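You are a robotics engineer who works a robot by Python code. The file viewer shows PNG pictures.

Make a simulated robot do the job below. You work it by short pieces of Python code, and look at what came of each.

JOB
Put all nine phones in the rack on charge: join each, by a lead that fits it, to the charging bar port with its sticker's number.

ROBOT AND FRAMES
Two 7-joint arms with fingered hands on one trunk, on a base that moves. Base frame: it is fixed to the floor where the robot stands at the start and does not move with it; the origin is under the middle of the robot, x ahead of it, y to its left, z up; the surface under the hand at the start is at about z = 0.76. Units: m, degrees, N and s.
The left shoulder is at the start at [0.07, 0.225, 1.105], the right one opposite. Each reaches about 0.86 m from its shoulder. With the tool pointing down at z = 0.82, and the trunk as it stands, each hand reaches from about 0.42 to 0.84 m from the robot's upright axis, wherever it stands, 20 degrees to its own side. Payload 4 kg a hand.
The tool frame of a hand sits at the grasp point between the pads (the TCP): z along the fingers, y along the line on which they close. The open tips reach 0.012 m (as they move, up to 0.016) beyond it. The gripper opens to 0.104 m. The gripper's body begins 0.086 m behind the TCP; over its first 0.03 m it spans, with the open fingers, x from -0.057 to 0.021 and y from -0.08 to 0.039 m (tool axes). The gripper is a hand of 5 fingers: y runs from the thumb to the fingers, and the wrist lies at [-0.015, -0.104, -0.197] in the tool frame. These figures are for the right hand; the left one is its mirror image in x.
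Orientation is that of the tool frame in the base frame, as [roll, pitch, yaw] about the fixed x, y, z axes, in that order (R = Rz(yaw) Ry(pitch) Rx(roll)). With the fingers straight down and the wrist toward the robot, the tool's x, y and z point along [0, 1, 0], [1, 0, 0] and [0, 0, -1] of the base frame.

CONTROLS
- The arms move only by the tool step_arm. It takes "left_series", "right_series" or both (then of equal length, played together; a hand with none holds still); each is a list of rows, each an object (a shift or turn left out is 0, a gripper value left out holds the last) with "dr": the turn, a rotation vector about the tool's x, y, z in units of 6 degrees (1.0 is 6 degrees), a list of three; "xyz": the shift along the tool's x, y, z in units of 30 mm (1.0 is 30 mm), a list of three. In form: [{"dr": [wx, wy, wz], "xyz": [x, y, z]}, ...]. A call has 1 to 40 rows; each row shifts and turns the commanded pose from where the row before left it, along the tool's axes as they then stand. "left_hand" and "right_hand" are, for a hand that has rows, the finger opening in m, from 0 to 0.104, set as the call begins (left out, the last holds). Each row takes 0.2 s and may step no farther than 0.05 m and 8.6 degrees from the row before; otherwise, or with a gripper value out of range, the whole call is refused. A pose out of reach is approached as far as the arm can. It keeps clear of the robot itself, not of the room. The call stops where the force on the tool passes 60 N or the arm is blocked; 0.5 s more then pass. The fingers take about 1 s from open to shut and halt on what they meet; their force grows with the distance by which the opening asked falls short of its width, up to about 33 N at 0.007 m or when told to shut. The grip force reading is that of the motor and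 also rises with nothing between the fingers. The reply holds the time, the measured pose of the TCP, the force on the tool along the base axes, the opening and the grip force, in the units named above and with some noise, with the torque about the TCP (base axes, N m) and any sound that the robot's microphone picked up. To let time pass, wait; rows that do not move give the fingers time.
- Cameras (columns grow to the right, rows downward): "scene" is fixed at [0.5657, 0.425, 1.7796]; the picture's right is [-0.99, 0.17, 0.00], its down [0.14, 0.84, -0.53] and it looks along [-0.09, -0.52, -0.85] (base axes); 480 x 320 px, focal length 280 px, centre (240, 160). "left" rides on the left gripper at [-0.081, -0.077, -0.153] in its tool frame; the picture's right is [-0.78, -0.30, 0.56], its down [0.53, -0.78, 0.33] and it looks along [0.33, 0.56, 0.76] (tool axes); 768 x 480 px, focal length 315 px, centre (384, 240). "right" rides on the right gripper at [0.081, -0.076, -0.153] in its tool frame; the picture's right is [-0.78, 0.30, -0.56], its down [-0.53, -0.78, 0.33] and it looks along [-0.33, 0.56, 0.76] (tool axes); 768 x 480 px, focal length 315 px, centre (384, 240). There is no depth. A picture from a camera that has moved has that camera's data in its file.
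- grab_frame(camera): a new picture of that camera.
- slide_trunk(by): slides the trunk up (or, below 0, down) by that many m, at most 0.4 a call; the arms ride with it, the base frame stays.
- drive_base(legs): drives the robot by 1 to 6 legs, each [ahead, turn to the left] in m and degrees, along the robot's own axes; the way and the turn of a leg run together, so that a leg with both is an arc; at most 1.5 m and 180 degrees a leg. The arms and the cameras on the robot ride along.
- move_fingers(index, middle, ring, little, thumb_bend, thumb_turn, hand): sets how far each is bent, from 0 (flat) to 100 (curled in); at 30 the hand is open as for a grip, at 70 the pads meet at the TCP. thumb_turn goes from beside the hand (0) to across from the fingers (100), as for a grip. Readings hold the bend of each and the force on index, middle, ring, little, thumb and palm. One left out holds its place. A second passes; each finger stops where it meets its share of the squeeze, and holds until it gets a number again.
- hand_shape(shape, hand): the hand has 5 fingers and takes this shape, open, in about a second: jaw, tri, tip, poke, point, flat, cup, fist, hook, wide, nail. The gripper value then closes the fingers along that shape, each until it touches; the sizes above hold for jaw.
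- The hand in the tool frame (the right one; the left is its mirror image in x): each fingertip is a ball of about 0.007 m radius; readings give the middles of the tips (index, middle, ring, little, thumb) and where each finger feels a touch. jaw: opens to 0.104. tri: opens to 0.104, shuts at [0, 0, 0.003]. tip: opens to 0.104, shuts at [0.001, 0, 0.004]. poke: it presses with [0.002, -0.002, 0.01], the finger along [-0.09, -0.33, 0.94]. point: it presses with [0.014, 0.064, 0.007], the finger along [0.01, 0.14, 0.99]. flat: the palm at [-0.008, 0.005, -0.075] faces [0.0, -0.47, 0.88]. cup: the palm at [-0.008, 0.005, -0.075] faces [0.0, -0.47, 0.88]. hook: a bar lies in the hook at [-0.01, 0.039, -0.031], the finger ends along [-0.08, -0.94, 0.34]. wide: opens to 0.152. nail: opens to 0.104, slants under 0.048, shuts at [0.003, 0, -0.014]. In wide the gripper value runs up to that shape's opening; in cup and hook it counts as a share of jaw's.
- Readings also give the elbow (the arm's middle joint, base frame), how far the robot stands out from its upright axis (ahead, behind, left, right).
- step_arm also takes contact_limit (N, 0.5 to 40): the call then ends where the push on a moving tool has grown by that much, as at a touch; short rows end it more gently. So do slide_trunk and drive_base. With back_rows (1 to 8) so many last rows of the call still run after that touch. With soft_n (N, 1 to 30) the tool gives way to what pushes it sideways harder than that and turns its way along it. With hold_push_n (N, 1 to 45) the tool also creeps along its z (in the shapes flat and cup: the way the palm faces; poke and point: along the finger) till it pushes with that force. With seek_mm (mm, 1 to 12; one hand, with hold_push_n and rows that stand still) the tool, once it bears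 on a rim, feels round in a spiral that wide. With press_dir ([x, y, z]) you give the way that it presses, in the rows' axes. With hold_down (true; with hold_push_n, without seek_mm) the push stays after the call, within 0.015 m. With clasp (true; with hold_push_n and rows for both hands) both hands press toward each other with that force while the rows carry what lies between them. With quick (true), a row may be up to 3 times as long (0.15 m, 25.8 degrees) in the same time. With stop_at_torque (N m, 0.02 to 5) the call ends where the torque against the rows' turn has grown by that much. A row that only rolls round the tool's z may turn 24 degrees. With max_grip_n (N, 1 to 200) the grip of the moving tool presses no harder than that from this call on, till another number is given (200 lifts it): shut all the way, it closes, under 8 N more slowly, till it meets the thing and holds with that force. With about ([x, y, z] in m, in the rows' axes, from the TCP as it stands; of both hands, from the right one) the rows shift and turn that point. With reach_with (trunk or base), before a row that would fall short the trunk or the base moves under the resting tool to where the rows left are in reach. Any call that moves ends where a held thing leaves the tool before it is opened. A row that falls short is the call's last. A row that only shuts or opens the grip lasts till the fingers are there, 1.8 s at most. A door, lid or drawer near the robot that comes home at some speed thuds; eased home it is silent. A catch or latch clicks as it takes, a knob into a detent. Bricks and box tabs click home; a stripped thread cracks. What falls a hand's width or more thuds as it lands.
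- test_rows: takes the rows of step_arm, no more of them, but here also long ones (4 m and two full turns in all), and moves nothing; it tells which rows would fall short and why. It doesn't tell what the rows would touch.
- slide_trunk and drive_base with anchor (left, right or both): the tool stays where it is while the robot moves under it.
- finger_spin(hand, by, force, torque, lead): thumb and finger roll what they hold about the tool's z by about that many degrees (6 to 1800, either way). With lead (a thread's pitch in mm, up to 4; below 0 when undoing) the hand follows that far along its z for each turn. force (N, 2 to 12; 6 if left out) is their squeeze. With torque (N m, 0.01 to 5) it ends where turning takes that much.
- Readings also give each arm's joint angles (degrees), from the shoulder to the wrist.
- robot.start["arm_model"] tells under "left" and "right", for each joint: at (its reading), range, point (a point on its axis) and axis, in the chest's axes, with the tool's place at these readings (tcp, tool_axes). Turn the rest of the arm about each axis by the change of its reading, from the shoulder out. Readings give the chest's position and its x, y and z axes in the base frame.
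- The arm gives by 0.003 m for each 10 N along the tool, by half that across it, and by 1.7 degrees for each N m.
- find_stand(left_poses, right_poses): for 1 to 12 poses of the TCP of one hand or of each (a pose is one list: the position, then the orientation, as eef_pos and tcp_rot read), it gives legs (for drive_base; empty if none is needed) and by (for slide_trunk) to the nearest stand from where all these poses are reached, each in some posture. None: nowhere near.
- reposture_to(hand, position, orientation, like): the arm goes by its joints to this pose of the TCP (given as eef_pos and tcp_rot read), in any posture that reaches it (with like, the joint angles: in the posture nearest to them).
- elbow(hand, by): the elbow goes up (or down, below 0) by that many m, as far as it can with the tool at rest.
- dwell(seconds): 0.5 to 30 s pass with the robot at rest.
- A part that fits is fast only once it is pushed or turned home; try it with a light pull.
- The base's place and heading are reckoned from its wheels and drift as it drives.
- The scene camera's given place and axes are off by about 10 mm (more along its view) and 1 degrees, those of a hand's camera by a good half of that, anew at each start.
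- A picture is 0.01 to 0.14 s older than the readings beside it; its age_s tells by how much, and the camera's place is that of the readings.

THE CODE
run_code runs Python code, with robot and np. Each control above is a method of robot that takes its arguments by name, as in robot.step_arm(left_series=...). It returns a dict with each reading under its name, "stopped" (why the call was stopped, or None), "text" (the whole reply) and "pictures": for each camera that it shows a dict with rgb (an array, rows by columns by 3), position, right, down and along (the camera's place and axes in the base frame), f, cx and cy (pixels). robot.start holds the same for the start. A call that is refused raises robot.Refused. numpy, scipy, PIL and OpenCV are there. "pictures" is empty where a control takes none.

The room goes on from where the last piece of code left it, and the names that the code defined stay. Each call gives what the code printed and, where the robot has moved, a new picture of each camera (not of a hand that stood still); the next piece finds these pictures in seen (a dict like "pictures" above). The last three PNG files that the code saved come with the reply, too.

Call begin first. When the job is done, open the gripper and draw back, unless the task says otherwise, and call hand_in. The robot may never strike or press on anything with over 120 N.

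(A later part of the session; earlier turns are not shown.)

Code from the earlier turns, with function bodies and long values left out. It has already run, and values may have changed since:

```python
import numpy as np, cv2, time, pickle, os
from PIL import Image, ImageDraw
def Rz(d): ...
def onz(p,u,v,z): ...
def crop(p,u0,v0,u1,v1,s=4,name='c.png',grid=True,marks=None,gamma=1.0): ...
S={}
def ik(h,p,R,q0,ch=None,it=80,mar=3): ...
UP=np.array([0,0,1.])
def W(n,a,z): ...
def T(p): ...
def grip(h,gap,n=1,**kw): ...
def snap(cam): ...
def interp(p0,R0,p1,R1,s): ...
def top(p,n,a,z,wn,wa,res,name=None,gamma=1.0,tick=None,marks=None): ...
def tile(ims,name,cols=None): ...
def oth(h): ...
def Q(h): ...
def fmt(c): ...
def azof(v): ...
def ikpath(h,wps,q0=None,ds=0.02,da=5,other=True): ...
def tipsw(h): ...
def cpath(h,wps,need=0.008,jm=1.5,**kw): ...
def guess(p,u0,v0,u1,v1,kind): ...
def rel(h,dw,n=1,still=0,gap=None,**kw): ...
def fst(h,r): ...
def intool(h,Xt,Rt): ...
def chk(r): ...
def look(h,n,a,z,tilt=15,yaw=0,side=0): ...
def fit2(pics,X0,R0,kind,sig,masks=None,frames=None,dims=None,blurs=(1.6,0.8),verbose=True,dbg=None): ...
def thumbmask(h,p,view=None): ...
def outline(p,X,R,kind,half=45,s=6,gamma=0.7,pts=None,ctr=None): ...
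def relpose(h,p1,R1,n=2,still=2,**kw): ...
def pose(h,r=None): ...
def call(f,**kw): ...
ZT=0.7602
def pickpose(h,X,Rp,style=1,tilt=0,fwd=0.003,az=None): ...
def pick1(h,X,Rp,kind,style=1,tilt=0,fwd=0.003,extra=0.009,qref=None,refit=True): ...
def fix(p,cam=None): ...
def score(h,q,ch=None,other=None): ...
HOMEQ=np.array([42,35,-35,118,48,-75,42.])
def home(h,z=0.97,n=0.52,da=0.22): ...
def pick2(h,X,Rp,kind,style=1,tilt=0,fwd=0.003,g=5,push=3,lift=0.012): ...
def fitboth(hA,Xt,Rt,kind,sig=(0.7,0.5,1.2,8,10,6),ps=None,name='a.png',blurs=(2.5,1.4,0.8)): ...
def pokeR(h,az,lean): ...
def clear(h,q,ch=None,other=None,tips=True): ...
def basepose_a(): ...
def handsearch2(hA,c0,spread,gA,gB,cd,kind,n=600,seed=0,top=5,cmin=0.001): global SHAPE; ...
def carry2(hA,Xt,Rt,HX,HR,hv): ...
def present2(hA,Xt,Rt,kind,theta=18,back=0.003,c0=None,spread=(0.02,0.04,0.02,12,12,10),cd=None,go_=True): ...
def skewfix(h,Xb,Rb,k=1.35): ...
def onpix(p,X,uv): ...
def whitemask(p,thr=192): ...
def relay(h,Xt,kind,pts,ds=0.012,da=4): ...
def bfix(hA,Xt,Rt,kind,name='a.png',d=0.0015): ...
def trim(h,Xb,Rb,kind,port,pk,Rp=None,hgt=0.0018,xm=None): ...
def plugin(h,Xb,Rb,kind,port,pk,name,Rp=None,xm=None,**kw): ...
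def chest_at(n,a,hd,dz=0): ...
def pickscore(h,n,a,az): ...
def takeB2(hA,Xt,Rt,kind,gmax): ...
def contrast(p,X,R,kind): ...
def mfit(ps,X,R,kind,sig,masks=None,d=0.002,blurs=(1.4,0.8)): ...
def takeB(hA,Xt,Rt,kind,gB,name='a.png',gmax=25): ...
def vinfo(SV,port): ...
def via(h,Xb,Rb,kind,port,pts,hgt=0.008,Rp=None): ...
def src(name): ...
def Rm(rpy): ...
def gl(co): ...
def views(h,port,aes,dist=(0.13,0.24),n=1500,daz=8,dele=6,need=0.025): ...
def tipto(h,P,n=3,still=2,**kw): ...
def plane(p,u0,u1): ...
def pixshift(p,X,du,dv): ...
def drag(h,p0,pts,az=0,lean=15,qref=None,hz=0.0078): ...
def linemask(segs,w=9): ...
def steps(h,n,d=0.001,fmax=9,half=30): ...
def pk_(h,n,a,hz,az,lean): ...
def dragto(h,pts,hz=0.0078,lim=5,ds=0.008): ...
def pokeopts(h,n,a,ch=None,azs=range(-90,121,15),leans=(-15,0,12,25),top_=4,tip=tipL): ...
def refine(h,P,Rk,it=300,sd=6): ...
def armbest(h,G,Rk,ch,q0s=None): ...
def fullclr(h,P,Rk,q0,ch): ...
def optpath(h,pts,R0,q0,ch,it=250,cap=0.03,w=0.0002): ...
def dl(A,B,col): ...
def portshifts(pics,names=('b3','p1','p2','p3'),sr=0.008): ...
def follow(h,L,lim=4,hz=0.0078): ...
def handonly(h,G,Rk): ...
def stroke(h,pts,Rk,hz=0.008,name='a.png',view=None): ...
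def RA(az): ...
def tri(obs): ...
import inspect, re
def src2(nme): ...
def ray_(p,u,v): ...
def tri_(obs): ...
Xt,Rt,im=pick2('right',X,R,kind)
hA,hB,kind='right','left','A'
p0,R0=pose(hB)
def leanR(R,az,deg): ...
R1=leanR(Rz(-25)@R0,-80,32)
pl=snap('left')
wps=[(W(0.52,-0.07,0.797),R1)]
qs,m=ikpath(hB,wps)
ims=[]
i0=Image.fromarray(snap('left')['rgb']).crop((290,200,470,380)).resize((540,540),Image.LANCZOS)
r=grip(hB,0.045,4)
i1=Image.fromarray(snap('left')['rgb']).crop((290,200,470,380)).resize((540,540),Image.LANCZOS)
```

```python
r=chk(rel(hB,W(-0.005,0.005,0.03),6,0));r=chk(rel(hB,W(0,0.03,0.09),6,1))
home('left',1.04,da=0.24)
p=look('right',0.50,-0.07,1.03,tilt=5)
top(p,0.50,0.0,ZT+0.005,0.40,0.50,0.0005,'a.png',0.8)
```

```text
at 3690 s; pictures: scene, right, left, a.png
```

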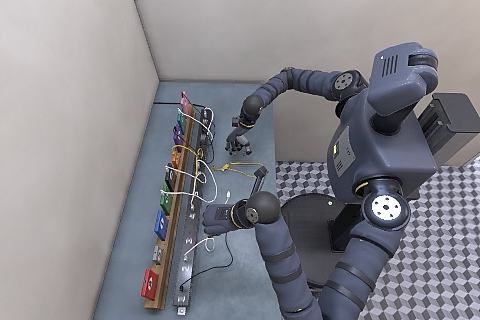

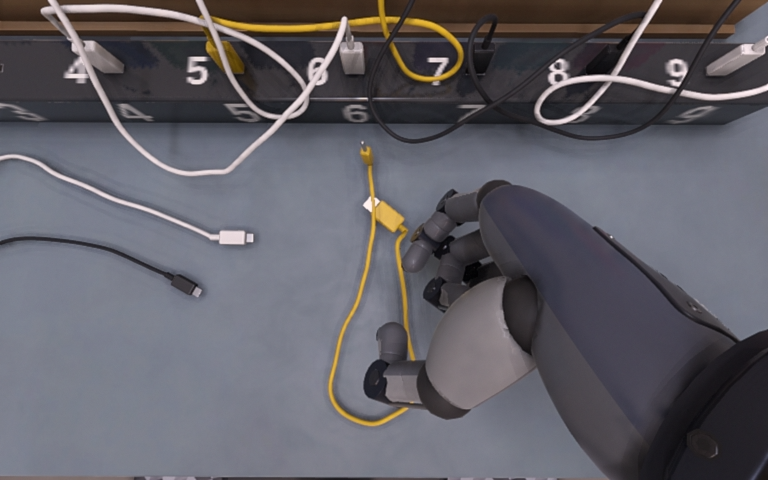

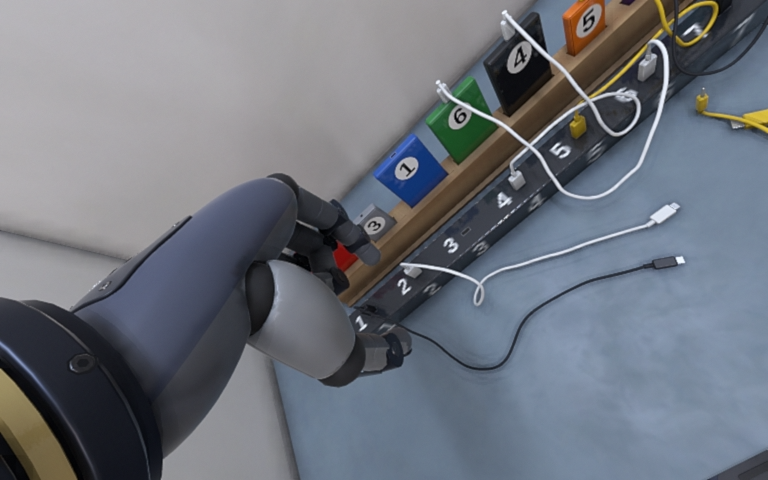

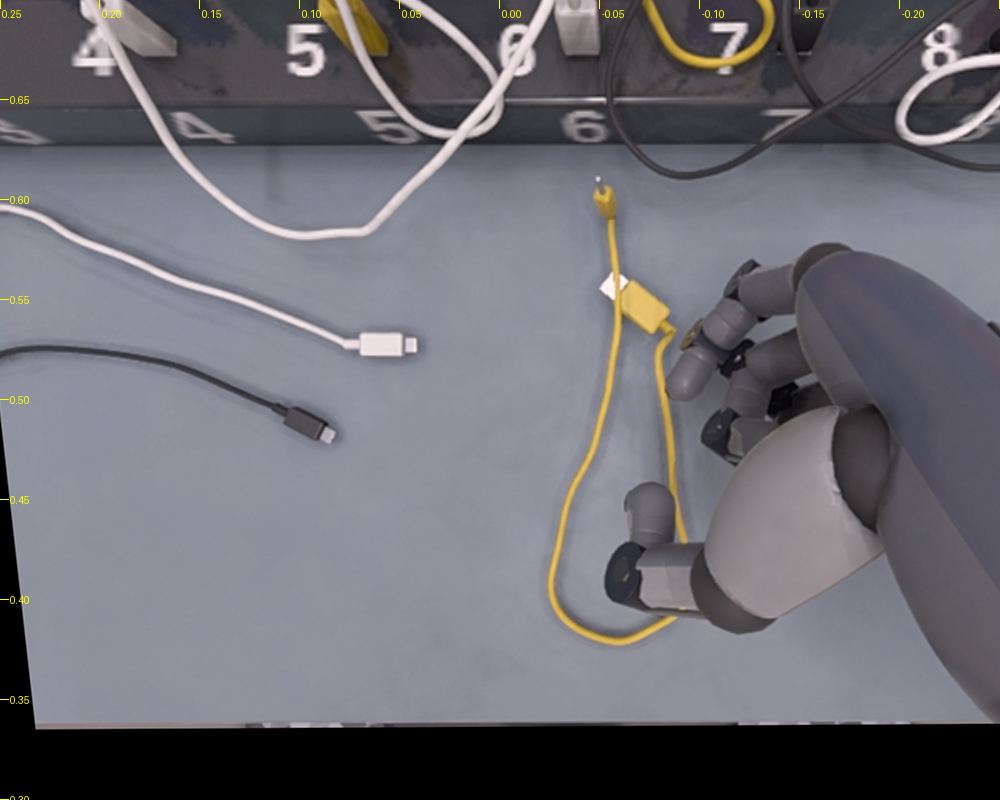

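```python
ims=[]
for k in range(4):
    call(robot.dwell,seconds=1.5);p=snap('right');ims.append(top(p,0.53,-0.06,ZT+0.005,0.20,0.20,0.0004,None,0.8))
tile(ims,'a.png',4)
```

```text
at 3703 s; pictures: scene, a.png
```

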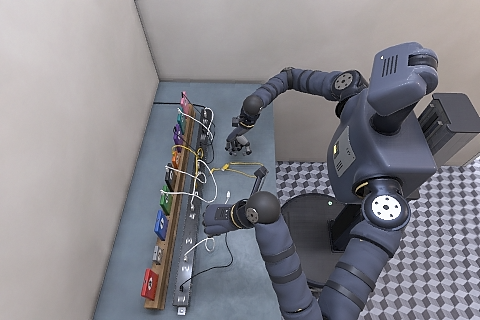

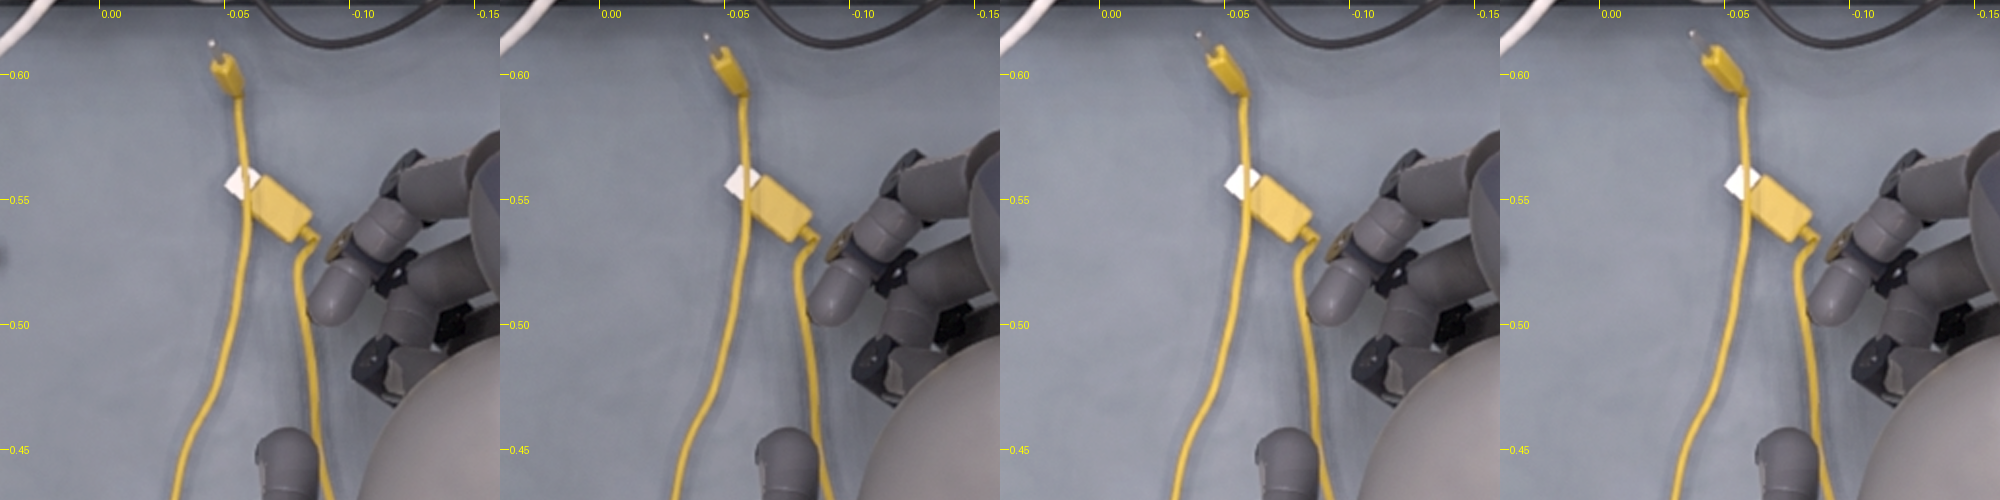

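```python
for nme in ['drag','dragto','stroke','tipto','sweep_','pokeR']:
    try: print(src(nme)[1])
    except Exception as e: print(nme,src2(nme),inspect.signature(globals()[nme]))
```

```text
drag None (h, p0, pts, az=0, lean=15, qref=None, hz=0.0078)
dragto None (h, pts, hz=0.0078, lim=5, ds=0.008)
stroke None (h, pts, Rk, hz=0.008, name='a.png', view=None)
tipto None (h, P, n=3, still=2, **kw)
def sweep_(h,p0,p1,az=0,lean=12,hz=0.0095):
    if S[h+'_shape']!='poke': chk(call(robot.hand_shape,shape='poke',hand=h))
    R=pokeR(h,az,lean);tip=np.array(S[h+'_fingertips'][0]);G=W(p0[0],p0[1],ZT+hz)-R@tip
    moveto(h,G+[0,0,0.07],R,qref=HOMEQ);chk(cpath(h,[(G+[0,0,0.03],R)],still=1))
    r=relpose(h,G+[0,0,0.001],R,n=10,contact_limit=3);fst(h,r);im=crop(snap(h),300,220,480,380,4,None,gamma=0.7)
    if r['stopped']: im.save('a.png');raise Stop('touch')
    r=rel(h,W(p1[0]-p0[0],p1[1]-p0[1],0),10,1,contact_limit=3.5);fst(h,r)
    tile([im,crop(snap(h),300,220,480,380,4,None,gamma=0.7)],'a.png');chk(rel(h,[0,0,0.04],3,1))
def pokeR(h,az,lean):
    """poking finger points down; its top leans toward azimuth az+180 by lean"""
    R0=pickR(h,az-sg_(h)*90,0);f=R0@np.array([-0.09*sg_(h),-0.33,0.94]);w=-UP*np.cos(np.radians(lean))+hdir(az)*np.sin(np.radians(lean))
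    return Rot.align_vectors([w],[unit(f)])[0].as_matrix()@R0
at 3703 s; pictures: none, as the robot has not moved
```

```python
h='right';out=[]
chk(call(robot.hand_shape,shape='poke',hand=h))
for z in (-25,0,25,50,75,100):
    R_=pokeR(h,z,10);G=W(0.485,-0.067,ZT+0.008)-R_@np.array(S[h+'_fingertips'][0]);q,ok=ik(h,G,R_,np.array(HOMEQ,float))
    print(z,ok,round(score(h,q,other=Q(oth(h))),2),q.round())
```

```text
-25 True 0.66 [ 12.  24. -62. 125. -45. -98.  79.]
0 True 0.52 [  0.  36. -47. 133. -31. -65.  66.]
25 True 0.63 [ -4.  46. -33. 130.   2. -36.  41.]
50 True 0.74 [ 17.  61. -48. 119.  69. -16. -13.]
75 True 0.91 [ 19.  49. -35. 103. 109. -51. -64.]
100 True 0.91 [ 32.  38. -37.  85. 113. -81. -78.]
at 3709 s; pictures: scene, right
```

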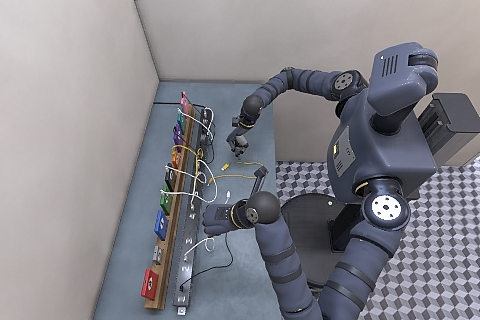

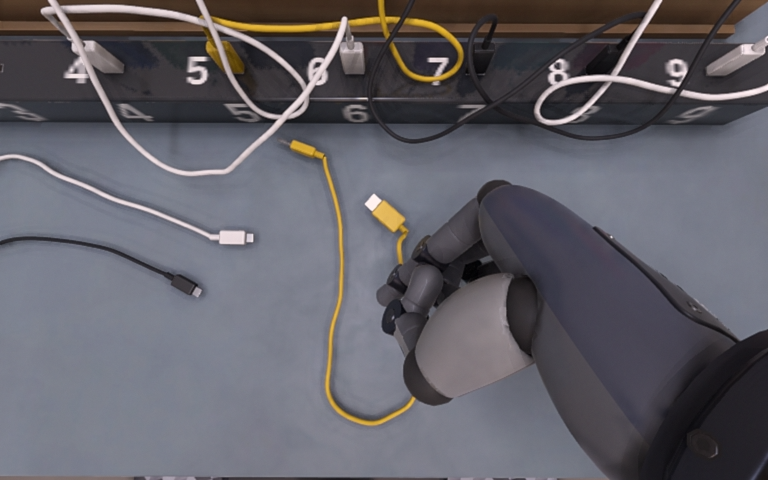

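```python
p=snap('right');X,R=guess(p,389,216,372,202,kind);X,R=mfit([fix(p)],X,R,kind,(3,3,0,0,0,8));az=azof(R[:,0]);print(T(X),az)
sc,q=pickscore('right',T(X)[0],T(X)[1],az);print(sc,q.round())
X,R,im=pick1('right',X,R,kind,qref=q);im.save('a.png');print(T(X),azof(R[:,0]),Q('right').round(),fmt(clear('right',Q('right'),other=Q('left'))))
```

```text
mfit [5.9, 6.0, 5.9, 5.9, 5.9] [ 1.1 -0.2] contrast 0.39
[ 0.5468 -0.0716  0.7642] 48.51463006564136
1.3970441884429798 [  85.   26. -112.   68.  133.  -75. -109.]
  mfit [6.1, 6.7, 6.0, 6.7, 6.0] [-1.2  0.5] contrast 0.02
Traceback (most recent call last):
  File "code370", line 3, in <module>
    X,R,im=pick1('right',X,R,kind,qref=q);im.save('a.png');print(T(X),azof(R[:,0]),Q('right').round(),fmt(clear('right',Q('right'),other=Q('left'))))
           ~~~~~^^^^^^^^^^^^^^^^^^^^^^^^^
Stop: plug not there
at 3749 s; pictures: scene, right, a.png
```

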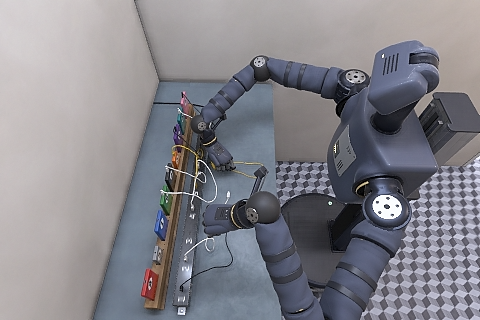

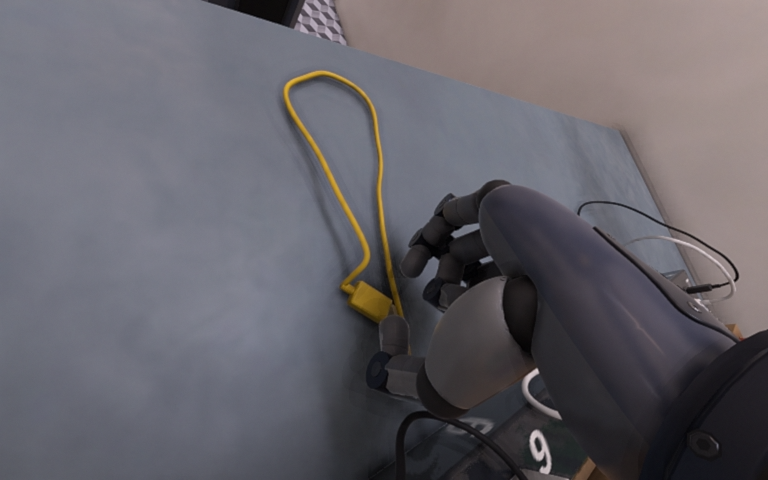

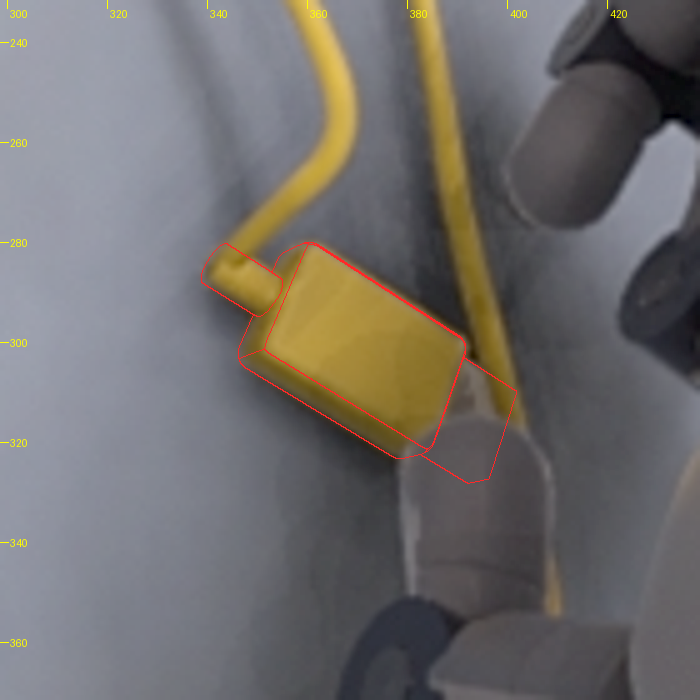

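```python
p=snap('right');X,R=fit2([p],X,R,kind,[2,2,0,0,0,4],masks=[thumbmask('right',p)],blurs=(1.4,0.8))
for u,v,z in[(380,200,0.002),(383,232,0.003),(389,265,0.005),(395,293,0.007),(402,318,0.008)]:
    print((R.T@(onz(fix(p),u,v,ZT+z)-X)*1e3).round(1))
G,Rg=pickpose('right',X,R,1,0,0.003);f=np.array(S['right_fingertips']);print((R.T@((G+(Rg@f.T).T)-X).T).T.round(4)*1e3)
outline(fix(p),X,R,kind,80,5).save('a.png')
```

```text
fit2 A x -1.7(0.1) y 0.0(0.1) Y -0.9(0.3) rms 6.0 
[-20.   72.8  -2. ]
[-8.7 50.2 -1. ]
[ 3.5 29.5  1. ]
[13.5 13.4  3. ]
[23.3  0.8  4. ]
[[  3.5  19.7   4. ]
 [ 15.7  -4.   37.7]
 [ 31.   -5.8  45.5]
 [ 42.2  -6.4  53. ]
 [  4.3 -18.8   6.3]]
at 3752 s; pictures: a.png
```

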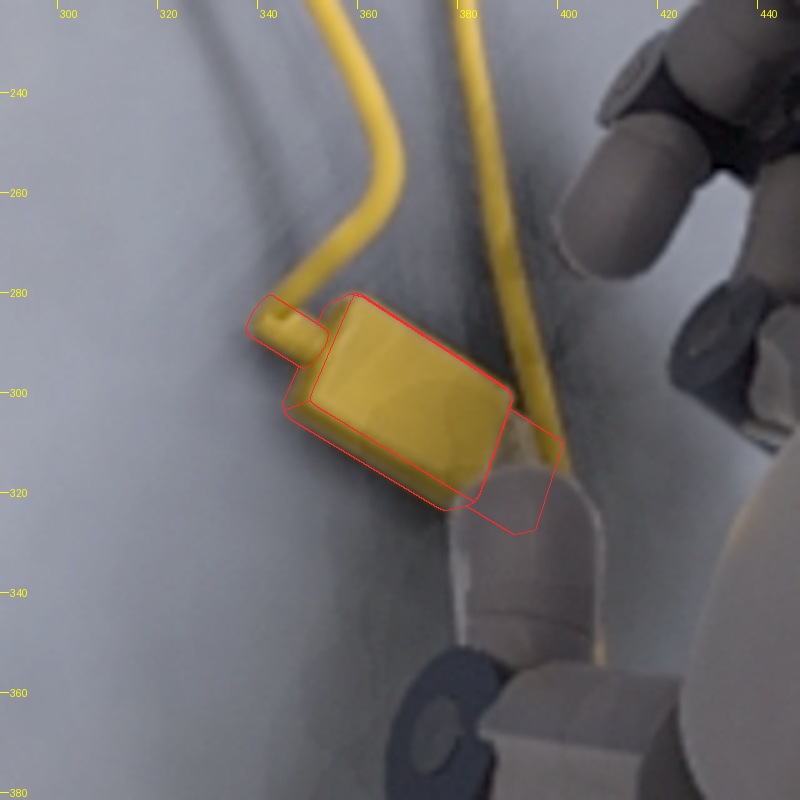

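```python
h='right';d=R[:,0]
chk(relpose(h,G-d*0.009+[0,0,0.02],Rg,n=3,still=1))
r=relpose(h,G-d*0.009+[0,0,0.0005],Rg,n=10,contact_limit=2);fst(h,r)
i0=crop(snap(h),300,220,480,380,4,None)
r=rel(h,d*0.019,10,0,contact_limit=2.5);fst(h,r)
i1=crop(snap(h),300,220,480,380,4,None)
r=relpose(h,G+[0,0,0.003],Rg,n=4,still=1);p=snap(h)
tile([i0,i1,outline(fix(p),X,R,kind,80,4)],'a.png',3)
```

```text
tips [[0.0018, 0.0203, -0.0147], [0.0015, -0.0198, -0.0158]] touch [] ff [0.0, 0.0, 0.1, 0.1, 0.0, 0.0] grip 0.0 gap 0.0249 h [10.2 11.3] F [-0.2 -0.1  0.7] 
  tips [[0.0014, 0.0211, -0.0128], [0.0015, -0.0198, -0.0158]] touch [] ff [0.1, 0.1, 0.1, 0.1, 0.1, 0.1] grip 0.0 gap 0.0249 h [ 8. 11.] F [-1.  -0.   0.3]
at 3766 s; pictures: scene, right
```

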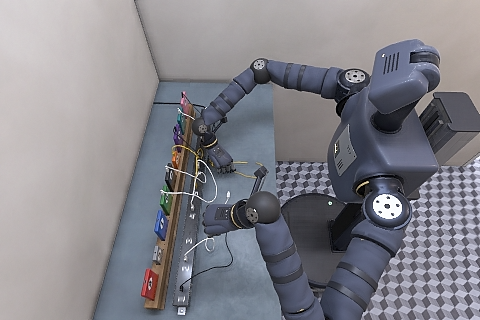

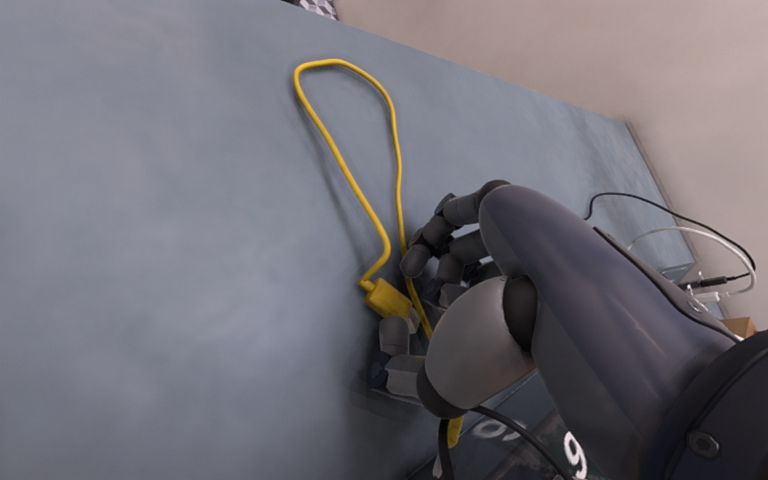

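```python
tile([i0,i1,outline(fix(p),X,R,kind,80,4)],'b.png',3);fst(h,S)
```

```text
tips [[0.0014, 0.0211, -0.0128], [0.0015, -0.0198, -0.0158]] touch [] ff [0.0, 0.0, 0.1, 0.1, 0.1, 0.1] grip 0.1 gap 0.0249 h [10.3 13.4] F [ 0.2  0.2 -0.7]
at 3766 s; pictures: none, as the robot has not moved
```

```python
tile([i.resize((640,570)) for i in(i0,i1)]+[outline(fix(p),X,R,kind,80,4)],'b.png',3)
```

```text
at 3766 s; pictures: b.png
```

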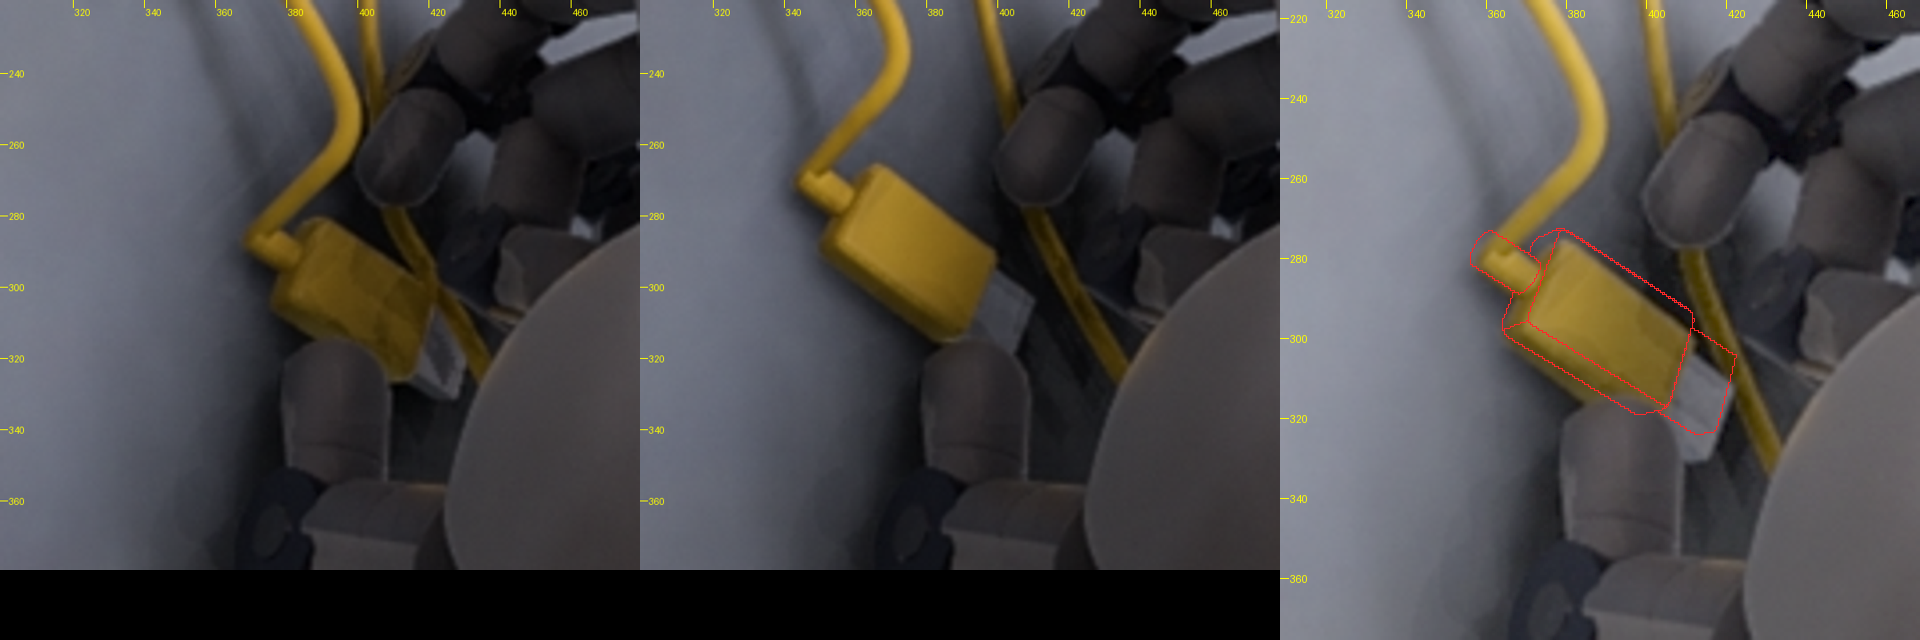

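```python
p=snap('right');X,R=fit2([p],X,R,kind,[2,2,0,0,0,6],masks=[thumbmask('right',p)],blurs=(1.4,0.8))
for u,v,z in[(401,220,0.002),(405,247,0.002),(411,280,0.002),(421,310,0.002)]:
    print((R.T@(onz(fix(p),u,v,ZT+z)-X)*1e3).round(1))
print((R.T@(tipsw('right')-X).T).T.round(4)[[0,4]]*1e3)
outline(fix(p),X,R,kind,80,5).save('a.png')
```

```text
fit2 A x 0.7(0.1) y -3.1(0.1) Y -6.3(0.3) rms 7.0 
[-14.9  54.3  -2. ]
[-4.  39.3 -2. ]
[ 9.2 22.6 -2. ]
[23.4 10.3 -2. ]
Traceback (most recent call last):
  File "code375", line 4, in <module>
    print((R.T@(tipsw('right')-X).T).T.round(4)[[0,4]]*1e3)
          ~~~~~~~~~~~~~~~~~~~~~~~~~~~~~~~~~~~~~^^^^^^^
IndexError: index 4 is out of bounds for axis 0 with size 2
at 3770 s; pictures: none, as the robot has not moved
```

```python
G,Rg=pickpose('right',X,R,1,0,0.003);d=R[:,0]
chk(relpose(h,G-d*0.006+[0,0,0.003],Rg,n=3,still=1))
r=rel(h,[0,0,-0.008],8,contact_limit=1.5);fst(h,r)
r=rel(h,[0,0,0.0005],1,0)
r=rel(h,d*0.028,12,0,contact_limit=3);fst(h,r)
i1=crop(snap(h),300,220,480,380,4,None)
r=rel(h,-d*0.012+[0,0,0.001],4,0)
r=relpose(h,G+[0,0,0.004],Rg,n=4,still=1);p=snap(h)
X,R=fit2([p],X,R,kind,[2,2,0,0,0,6],masks=[thumbmask('right',p)],blurs=(1.4,0.8))
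tile([i1,outline(fix(p),X,R,kind,80,4)],'a.png',2)
```

```text
tips [[0.0015, 0.0199, -0.0137], [0.0015, -0.0198, -0.0158]] touch [] ff [0.0, 0.0, 0.0, 0.0, 0.1, 0.0] grip 0.0 gap 0.0249 h [7.4 9.5] F [-0.1  0.1  0.5] stopped in row 4 (right hand): the force on the tool changed by as much as was asked; the commanded pose now lies on the row's line, as far along as the tool got
  tips [[0.0015, 0.0199, -0.0137], [0.0015, -0.0198, -0.0158]] touch [] ff [0.0, 0.0, 0.1, 0.0, 0.0, 0.0] grip 0.1 gap 0.0249 h [ 8.2 10.3] F [-0.4 -0.5  1.2] 
fit2 A x -1.4(0.1) y -2.7(0.1) Y -2.1(0.2) rms 5.2
at 3781 s; pictures: scene, right, a.png
```

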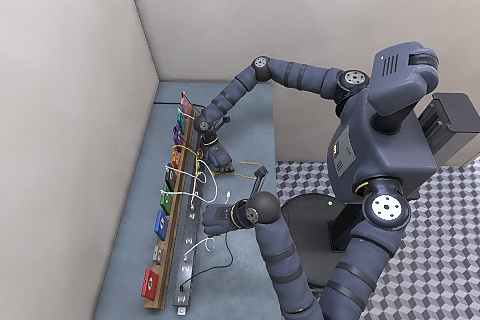

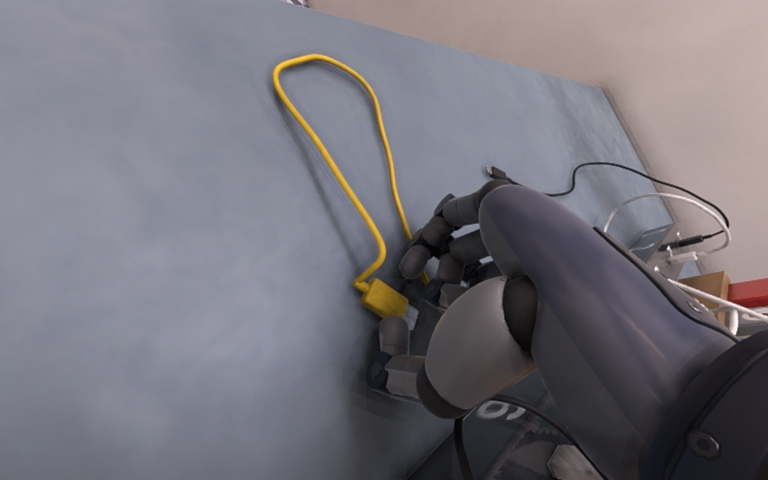

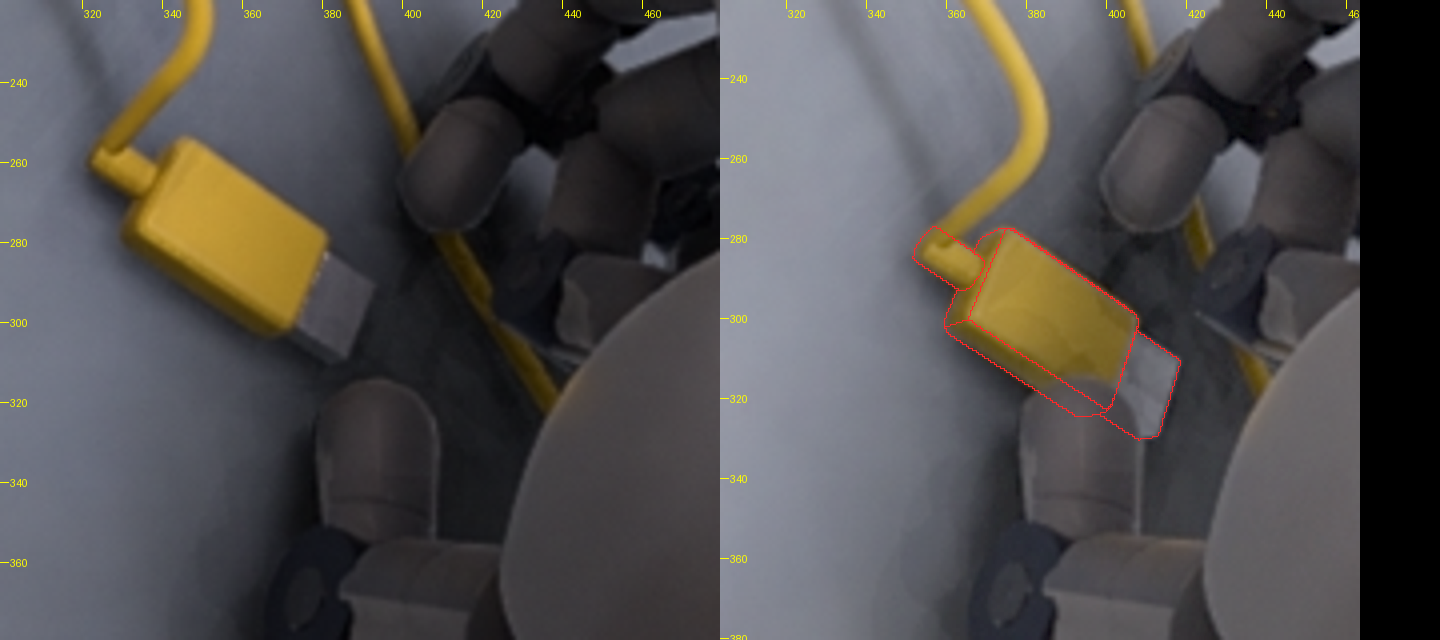

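```python
Xt,Rt,im=pick2('right',X,R,kind);im.save('a.png')
```

```text
tips [[0.003, 0.0197, -0.0143], [0.0015, -0.0198, -0.0158]] touch [] ff [0.3, 0.0, 0.0, 0.1, 0.0, 0.1] grip 0.1 gap 0.0255 h [7.7 9.1] F [-0.5  1.4  0.1] stopped in row 9 (right hand): the force on the tool changed by as much as was asked; the commanded pose now lies on the row's line, as far along as the tool got
  tips [[0.0012, 0.0185, -0.0138], [0.0015, -0.0198, -0.0158]] touch [[0.0069, 0.0156, -0.0075]] ff [3.6, 0.0, 0.1, 0.0, 0.0, 0.0] grip 0.1 gap 0.0246 h [7.2 9. ] F [-0.5 -0.   2.8] 
  tips [[0.0027, 0.0119, -0.0147], [0.0024, -0.0153, -0.0145]] touch [[0.0034, 0.0112, -0.0102], [0.0019, -0.0086, -0.0146]] ff [8.4, 0.1, 0.0, 0.0, 5.2, 0.0] grip 5.5 gap 0.0126 h [7.5 7.3] F [-0.3 -0.   2.4] 
  tips [[0.0035, 0.0123, -0.0137], [0.0024, -0.0153, -0.0145]] touch [[0.0024, 0.006, -0.013], [0.0016, -0.0076, -0.0141]] ff [4.1, 0.1, 0.1, 0.0, 4.1, 0.0] grip 4.7 gap 0.0123 h [17.9 18.7] F [ 0.  -0.1  0.2] 
fit2 A x -1.1(0.1) y 0.7(0.1) z 0.8(0.2) R -2.9(0.6) P -1.1(0.4) Y -0.5(0.3) rms 6.0 
  in hand [ 0.0071 -0.0007 -0.0121]
at 3795 s; pictures: scene, right, a.png
```

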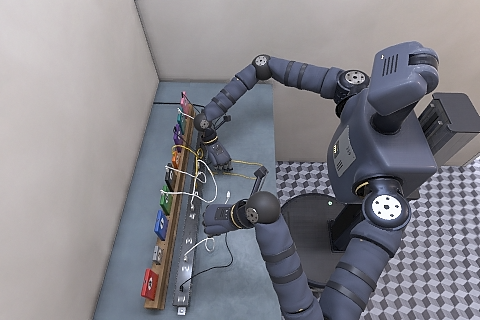

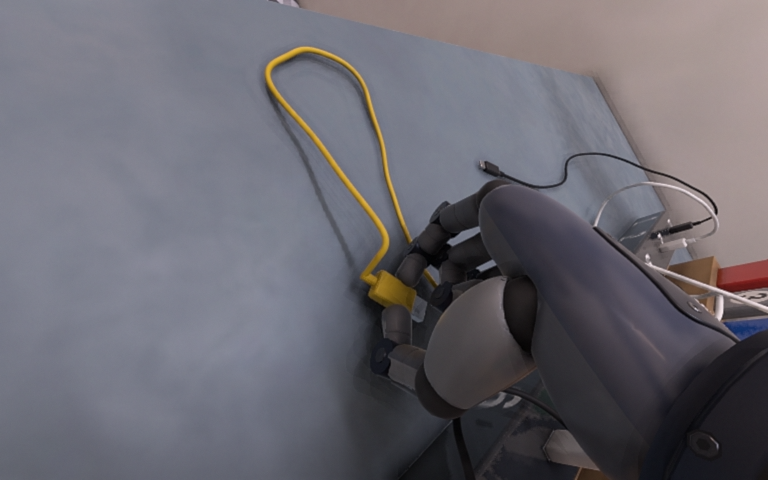

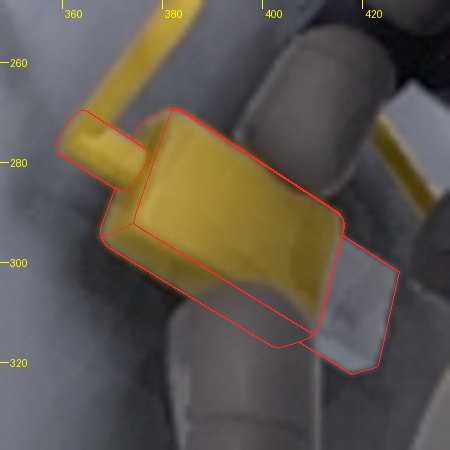

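```python
r=relay('right',Xt,kind,[(0.54,-0.08,0.08,40),(0.52,-0.09,0.20,30),(0.51,-0.11,0.32,15)],ds=0.01,da=4)
i0=Image.fromarray(snap('right')['rgb'])
r=relay('right',Xt,kind,[(0.53,-0.13,0.40,5),(0.55,-0.14,0.45,0)],ds=0.01,da=4)
print(Q('right').round(),fmt(clear('right',Q('right'),other=Q('left'))))
i1=Image.fromarray(snap('right')['rgb']);tile([i0,i1],'a.png',2)
```

```text
relay {'table': 0.046, 'bar': 0.037, 'rack': 0.09, 'phones': 0.071, 'wall': 0.127, 'body': 0.272, 'other': 0.271, 'jm': 22.384} [ 118.   47. -103.   92.  142.  -79.  -62.]
  tips [[0.0035, 0.0123, -0.0137], [0.0026, -0.0137, -0.0154]] touch [[0.0017, 0.0074, -0.0121], [0.0003, -0.0088, -0.0116]] ff [6.1, 0.0, 0.0, 0.0, 6.1, 0.0] grip 5.0 gap 0.0117 h [320.9 322.6] F [-0.2  0.2 -0.1] 
  relay {'table': 0.349, 'bar': 0.323, 'rack': 0.322, 'phones': 0.265, 'wall': 0.127, 'body': 0.267, 'other': 0.273, 'jm': 20.409} [ 128.   41. -101.   71.  144.  -90.  -52.]
  tips [[0.0035, 0.0116, -0.0142], [0.0032, -0.0149, -0.0156]] touch [[0.0023, 0.0075, -0.0125], [0.0032, -0.0085, -0.0144]] ff [4.9, 0.0, 0.0, 0.0, 4.8, 0.0] grip 5.1 gap 0.0113 h [452.3 453.8] F [ 0.7 -0.1  0.2] 
[ 128.   41. -101.   72.  144.  -90.  -51.] {'table': 0.379, 'bar': 0.41, 'rack': 0.402, 'phones': 0.337, 'wall': 0.151, 'body': 0.268, 'other': 0.308, 'soft': 0.251}
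at 3812 s; pictures: scene, right, a.png
```

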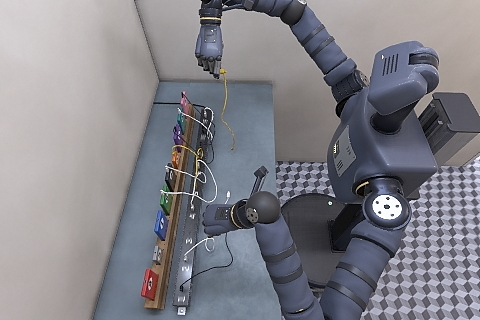

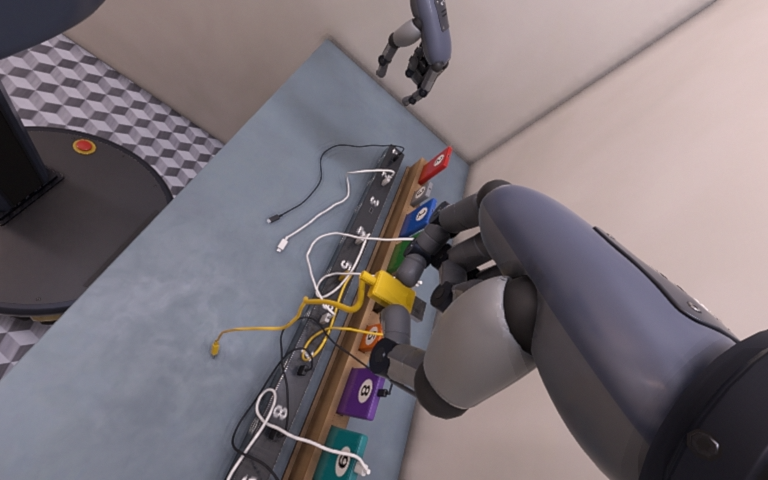

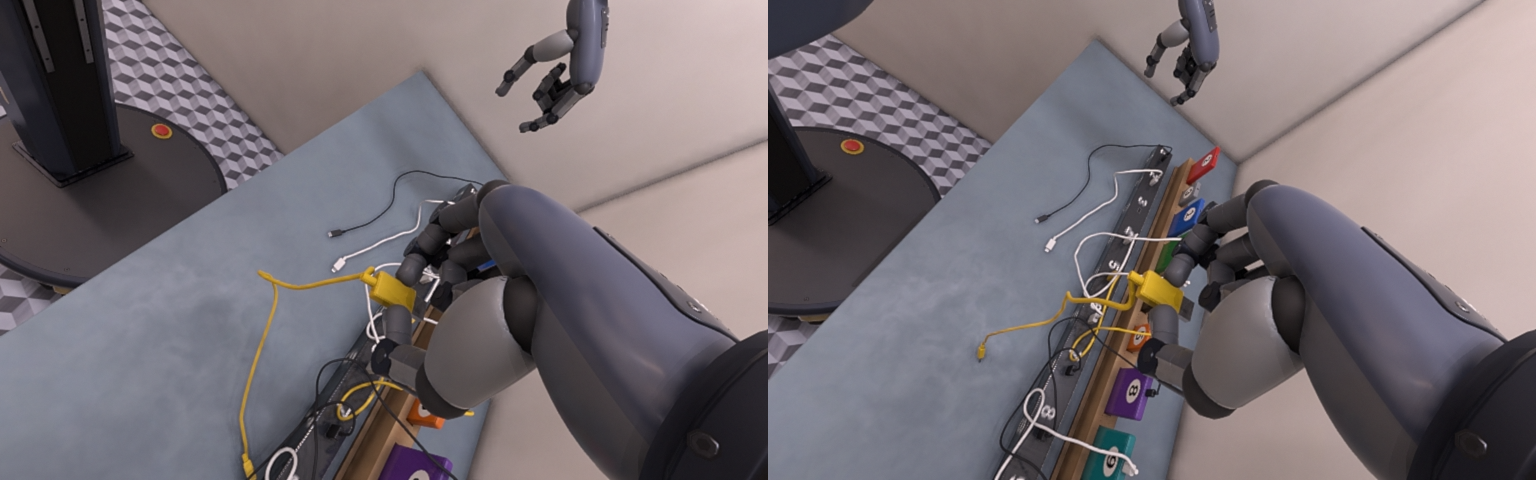

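```python
r=relay('right',Xt,kind,[(0.54,-0.14,0.42,0),(0.53,-0.04,0.385,-10),(0.525,0.05,0.31,-25)],ds=0.008,da=4)
Image.fromarray(snap('right')['rgb']).save('b.png')
Xt,Rt,gB=present2(hA,Xt,Rt,kind,theta=16,c0=[0.52,0.11,0.93,-42,8,62])
Xt,Rt=fitboth(hA,Xt,Rt,kind,sig=(0.7,0.5,0.8,5,5,4),blurs=(1.4,0.8))[:2]
```

```text
relay {'table': 0.324, 'bar': 0.297, 'rack': 0.293, 'phones': 0.236, 'wall': 0.135, 'body': 0.205, 'other': 0.147, 'jm': 21.029} [ 130.   28. -116.  102.  125.  -43.   -3.]
  tips [[0.0035, 0.0116, -0.0142], [0.003, -0.0138, -0.0144]] touch [[0.002, 0.0071, -0.0114], [0.0022, -0.0085, -0.0129]] ff [5.7, 0.0, 0.0, 0.0, 5.8, 0.0] grip 5.1 gap 0.0113 h [310.8 311. ] F [ 0.3  0.4 -0.1] 
200
  1.10 cc 0.0073 [  0.527   0.104   0.918 -45.181  12.965  64.991] [ 10.  19. -40. 117.  -7. -11.  41.] [  32.   48.  -38.  109.  126.  -48. -119.] [ 0.58 -0.56  0.59]
  carry {'table': 0.088, 'bar': 0.144, 'rack': 0.175, 'phones': 0.176, 'wall': 0.169, 'body': 0.146, 'other': 0.153, 'jm': 1.008}
  tips [[0.0035, 0.0116, -0.0142], [0.0025, -0.0148, -0.0159]] touch [[0.0032, 0.0076, -0.0137], [0.002, -0.0091, -0.015]] ff [4.8, 0.1, 0.0, 0.0, 4.9, 0.0] grip 5.3 gap 0.0113 h [167.4 144.6] F [ 0.3 -0.  -0.7] 
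fit2 A x 0.2(0.1) y 0.3(0.1) z -1.7(0.2) R -6.2(0.4) P -0.7(0.3) Y 3.2(0.2) rms 8.3 
  in A [ 0.0069 -0.0005 -0.0103] [-9.3 -1.4  3. ]
fit2 A x -0.3(0.0) y 0.0(0.0) z -0.2(0.1) R 1.8(0.4) P 0.7(0.2) Y -1.1(0.2) rms 8.5
at 3855 s; pictures: scene, right, left, b.png, a.png
```

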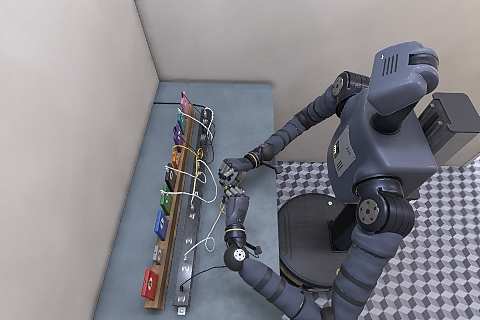

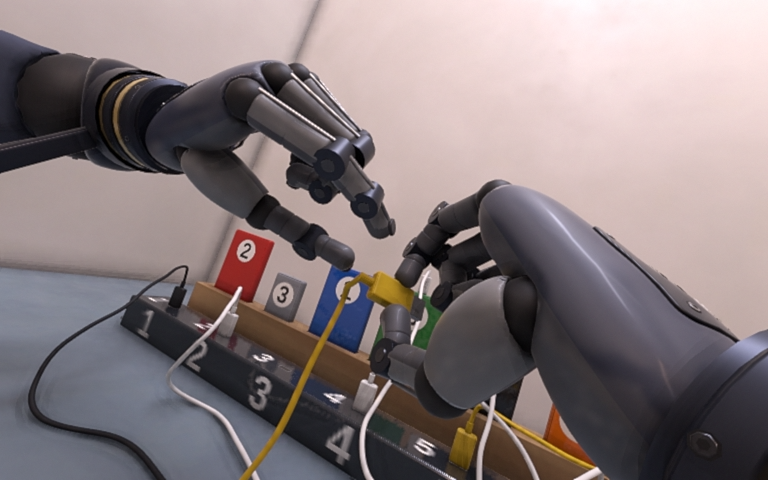

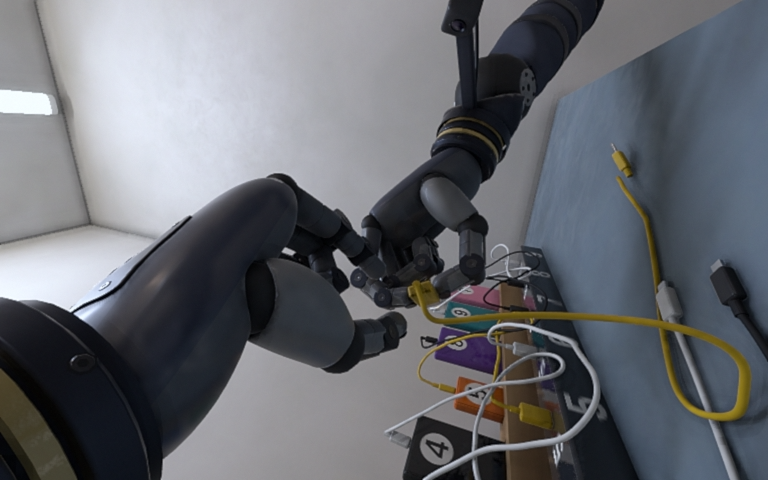

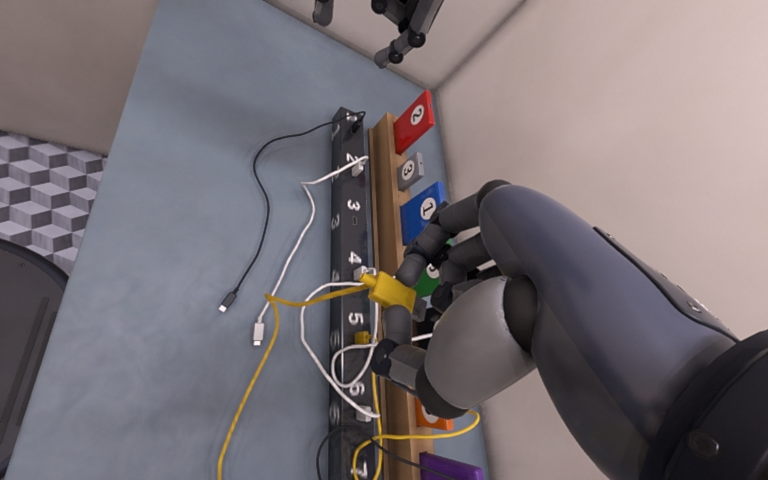

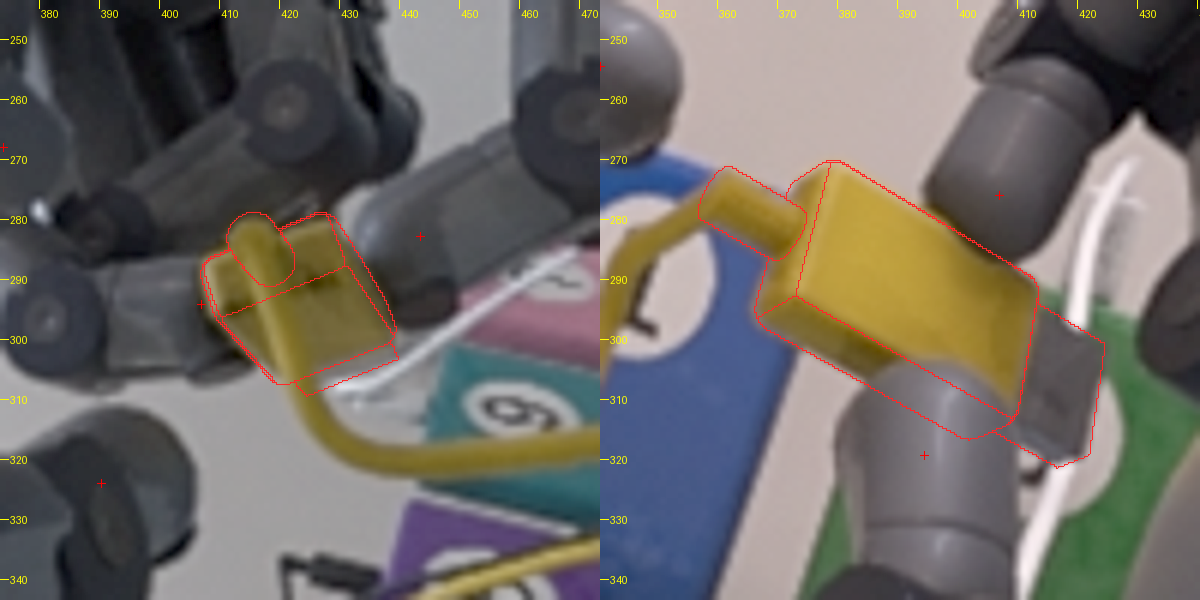

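```python
print(src2('preB'));print(src2('graspB'))
pl,pr=snap('left'),snap('right');X,Rp=intool(hA,Xt,Rt)
tile([outline(fix(q),X,Rp,kind,70,6,pts=np.vstack([tipsw('left'),tipsw('right')])) for q in(pl,pr)],'a.png')
for (ul,vl),(ur,vr) in[((414,281),(357,278)),((424,313),(346,285)),((432,320),(343,293)),((470,318),(330,325))]:
    P,e=tri([(fix(pl),ul,vl),(fix(pr),ur,vr)]);print((Rp.T@(P-X)*1e3).round(1),e)
print('B tips',(Rp.T@(tipsw('left')-X).T).T.round(4)*1e3,'up in plug axes',(Rp.T@UP).round(2))
print('A tips',(Rp.T@(tipsw('right')-X).T).T.round(4)*1e3)
```

```text
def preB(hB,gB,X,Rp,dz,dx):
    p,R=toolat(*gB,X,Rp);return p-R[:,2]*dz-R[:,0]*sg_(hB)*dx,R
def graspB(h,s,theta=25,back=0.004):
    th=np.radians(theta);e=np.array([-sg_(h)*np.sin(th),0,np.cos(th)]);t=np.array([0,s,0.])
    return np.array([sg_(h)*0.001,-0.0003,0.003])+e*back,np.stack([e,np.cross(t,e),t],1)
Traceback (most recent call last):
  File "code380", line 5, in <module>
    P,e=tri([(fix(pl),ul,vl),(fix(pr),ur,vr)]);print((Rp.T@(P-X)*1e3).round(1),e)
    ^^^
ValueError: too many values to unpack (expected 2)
at 3860 s; pictures: a.png
```

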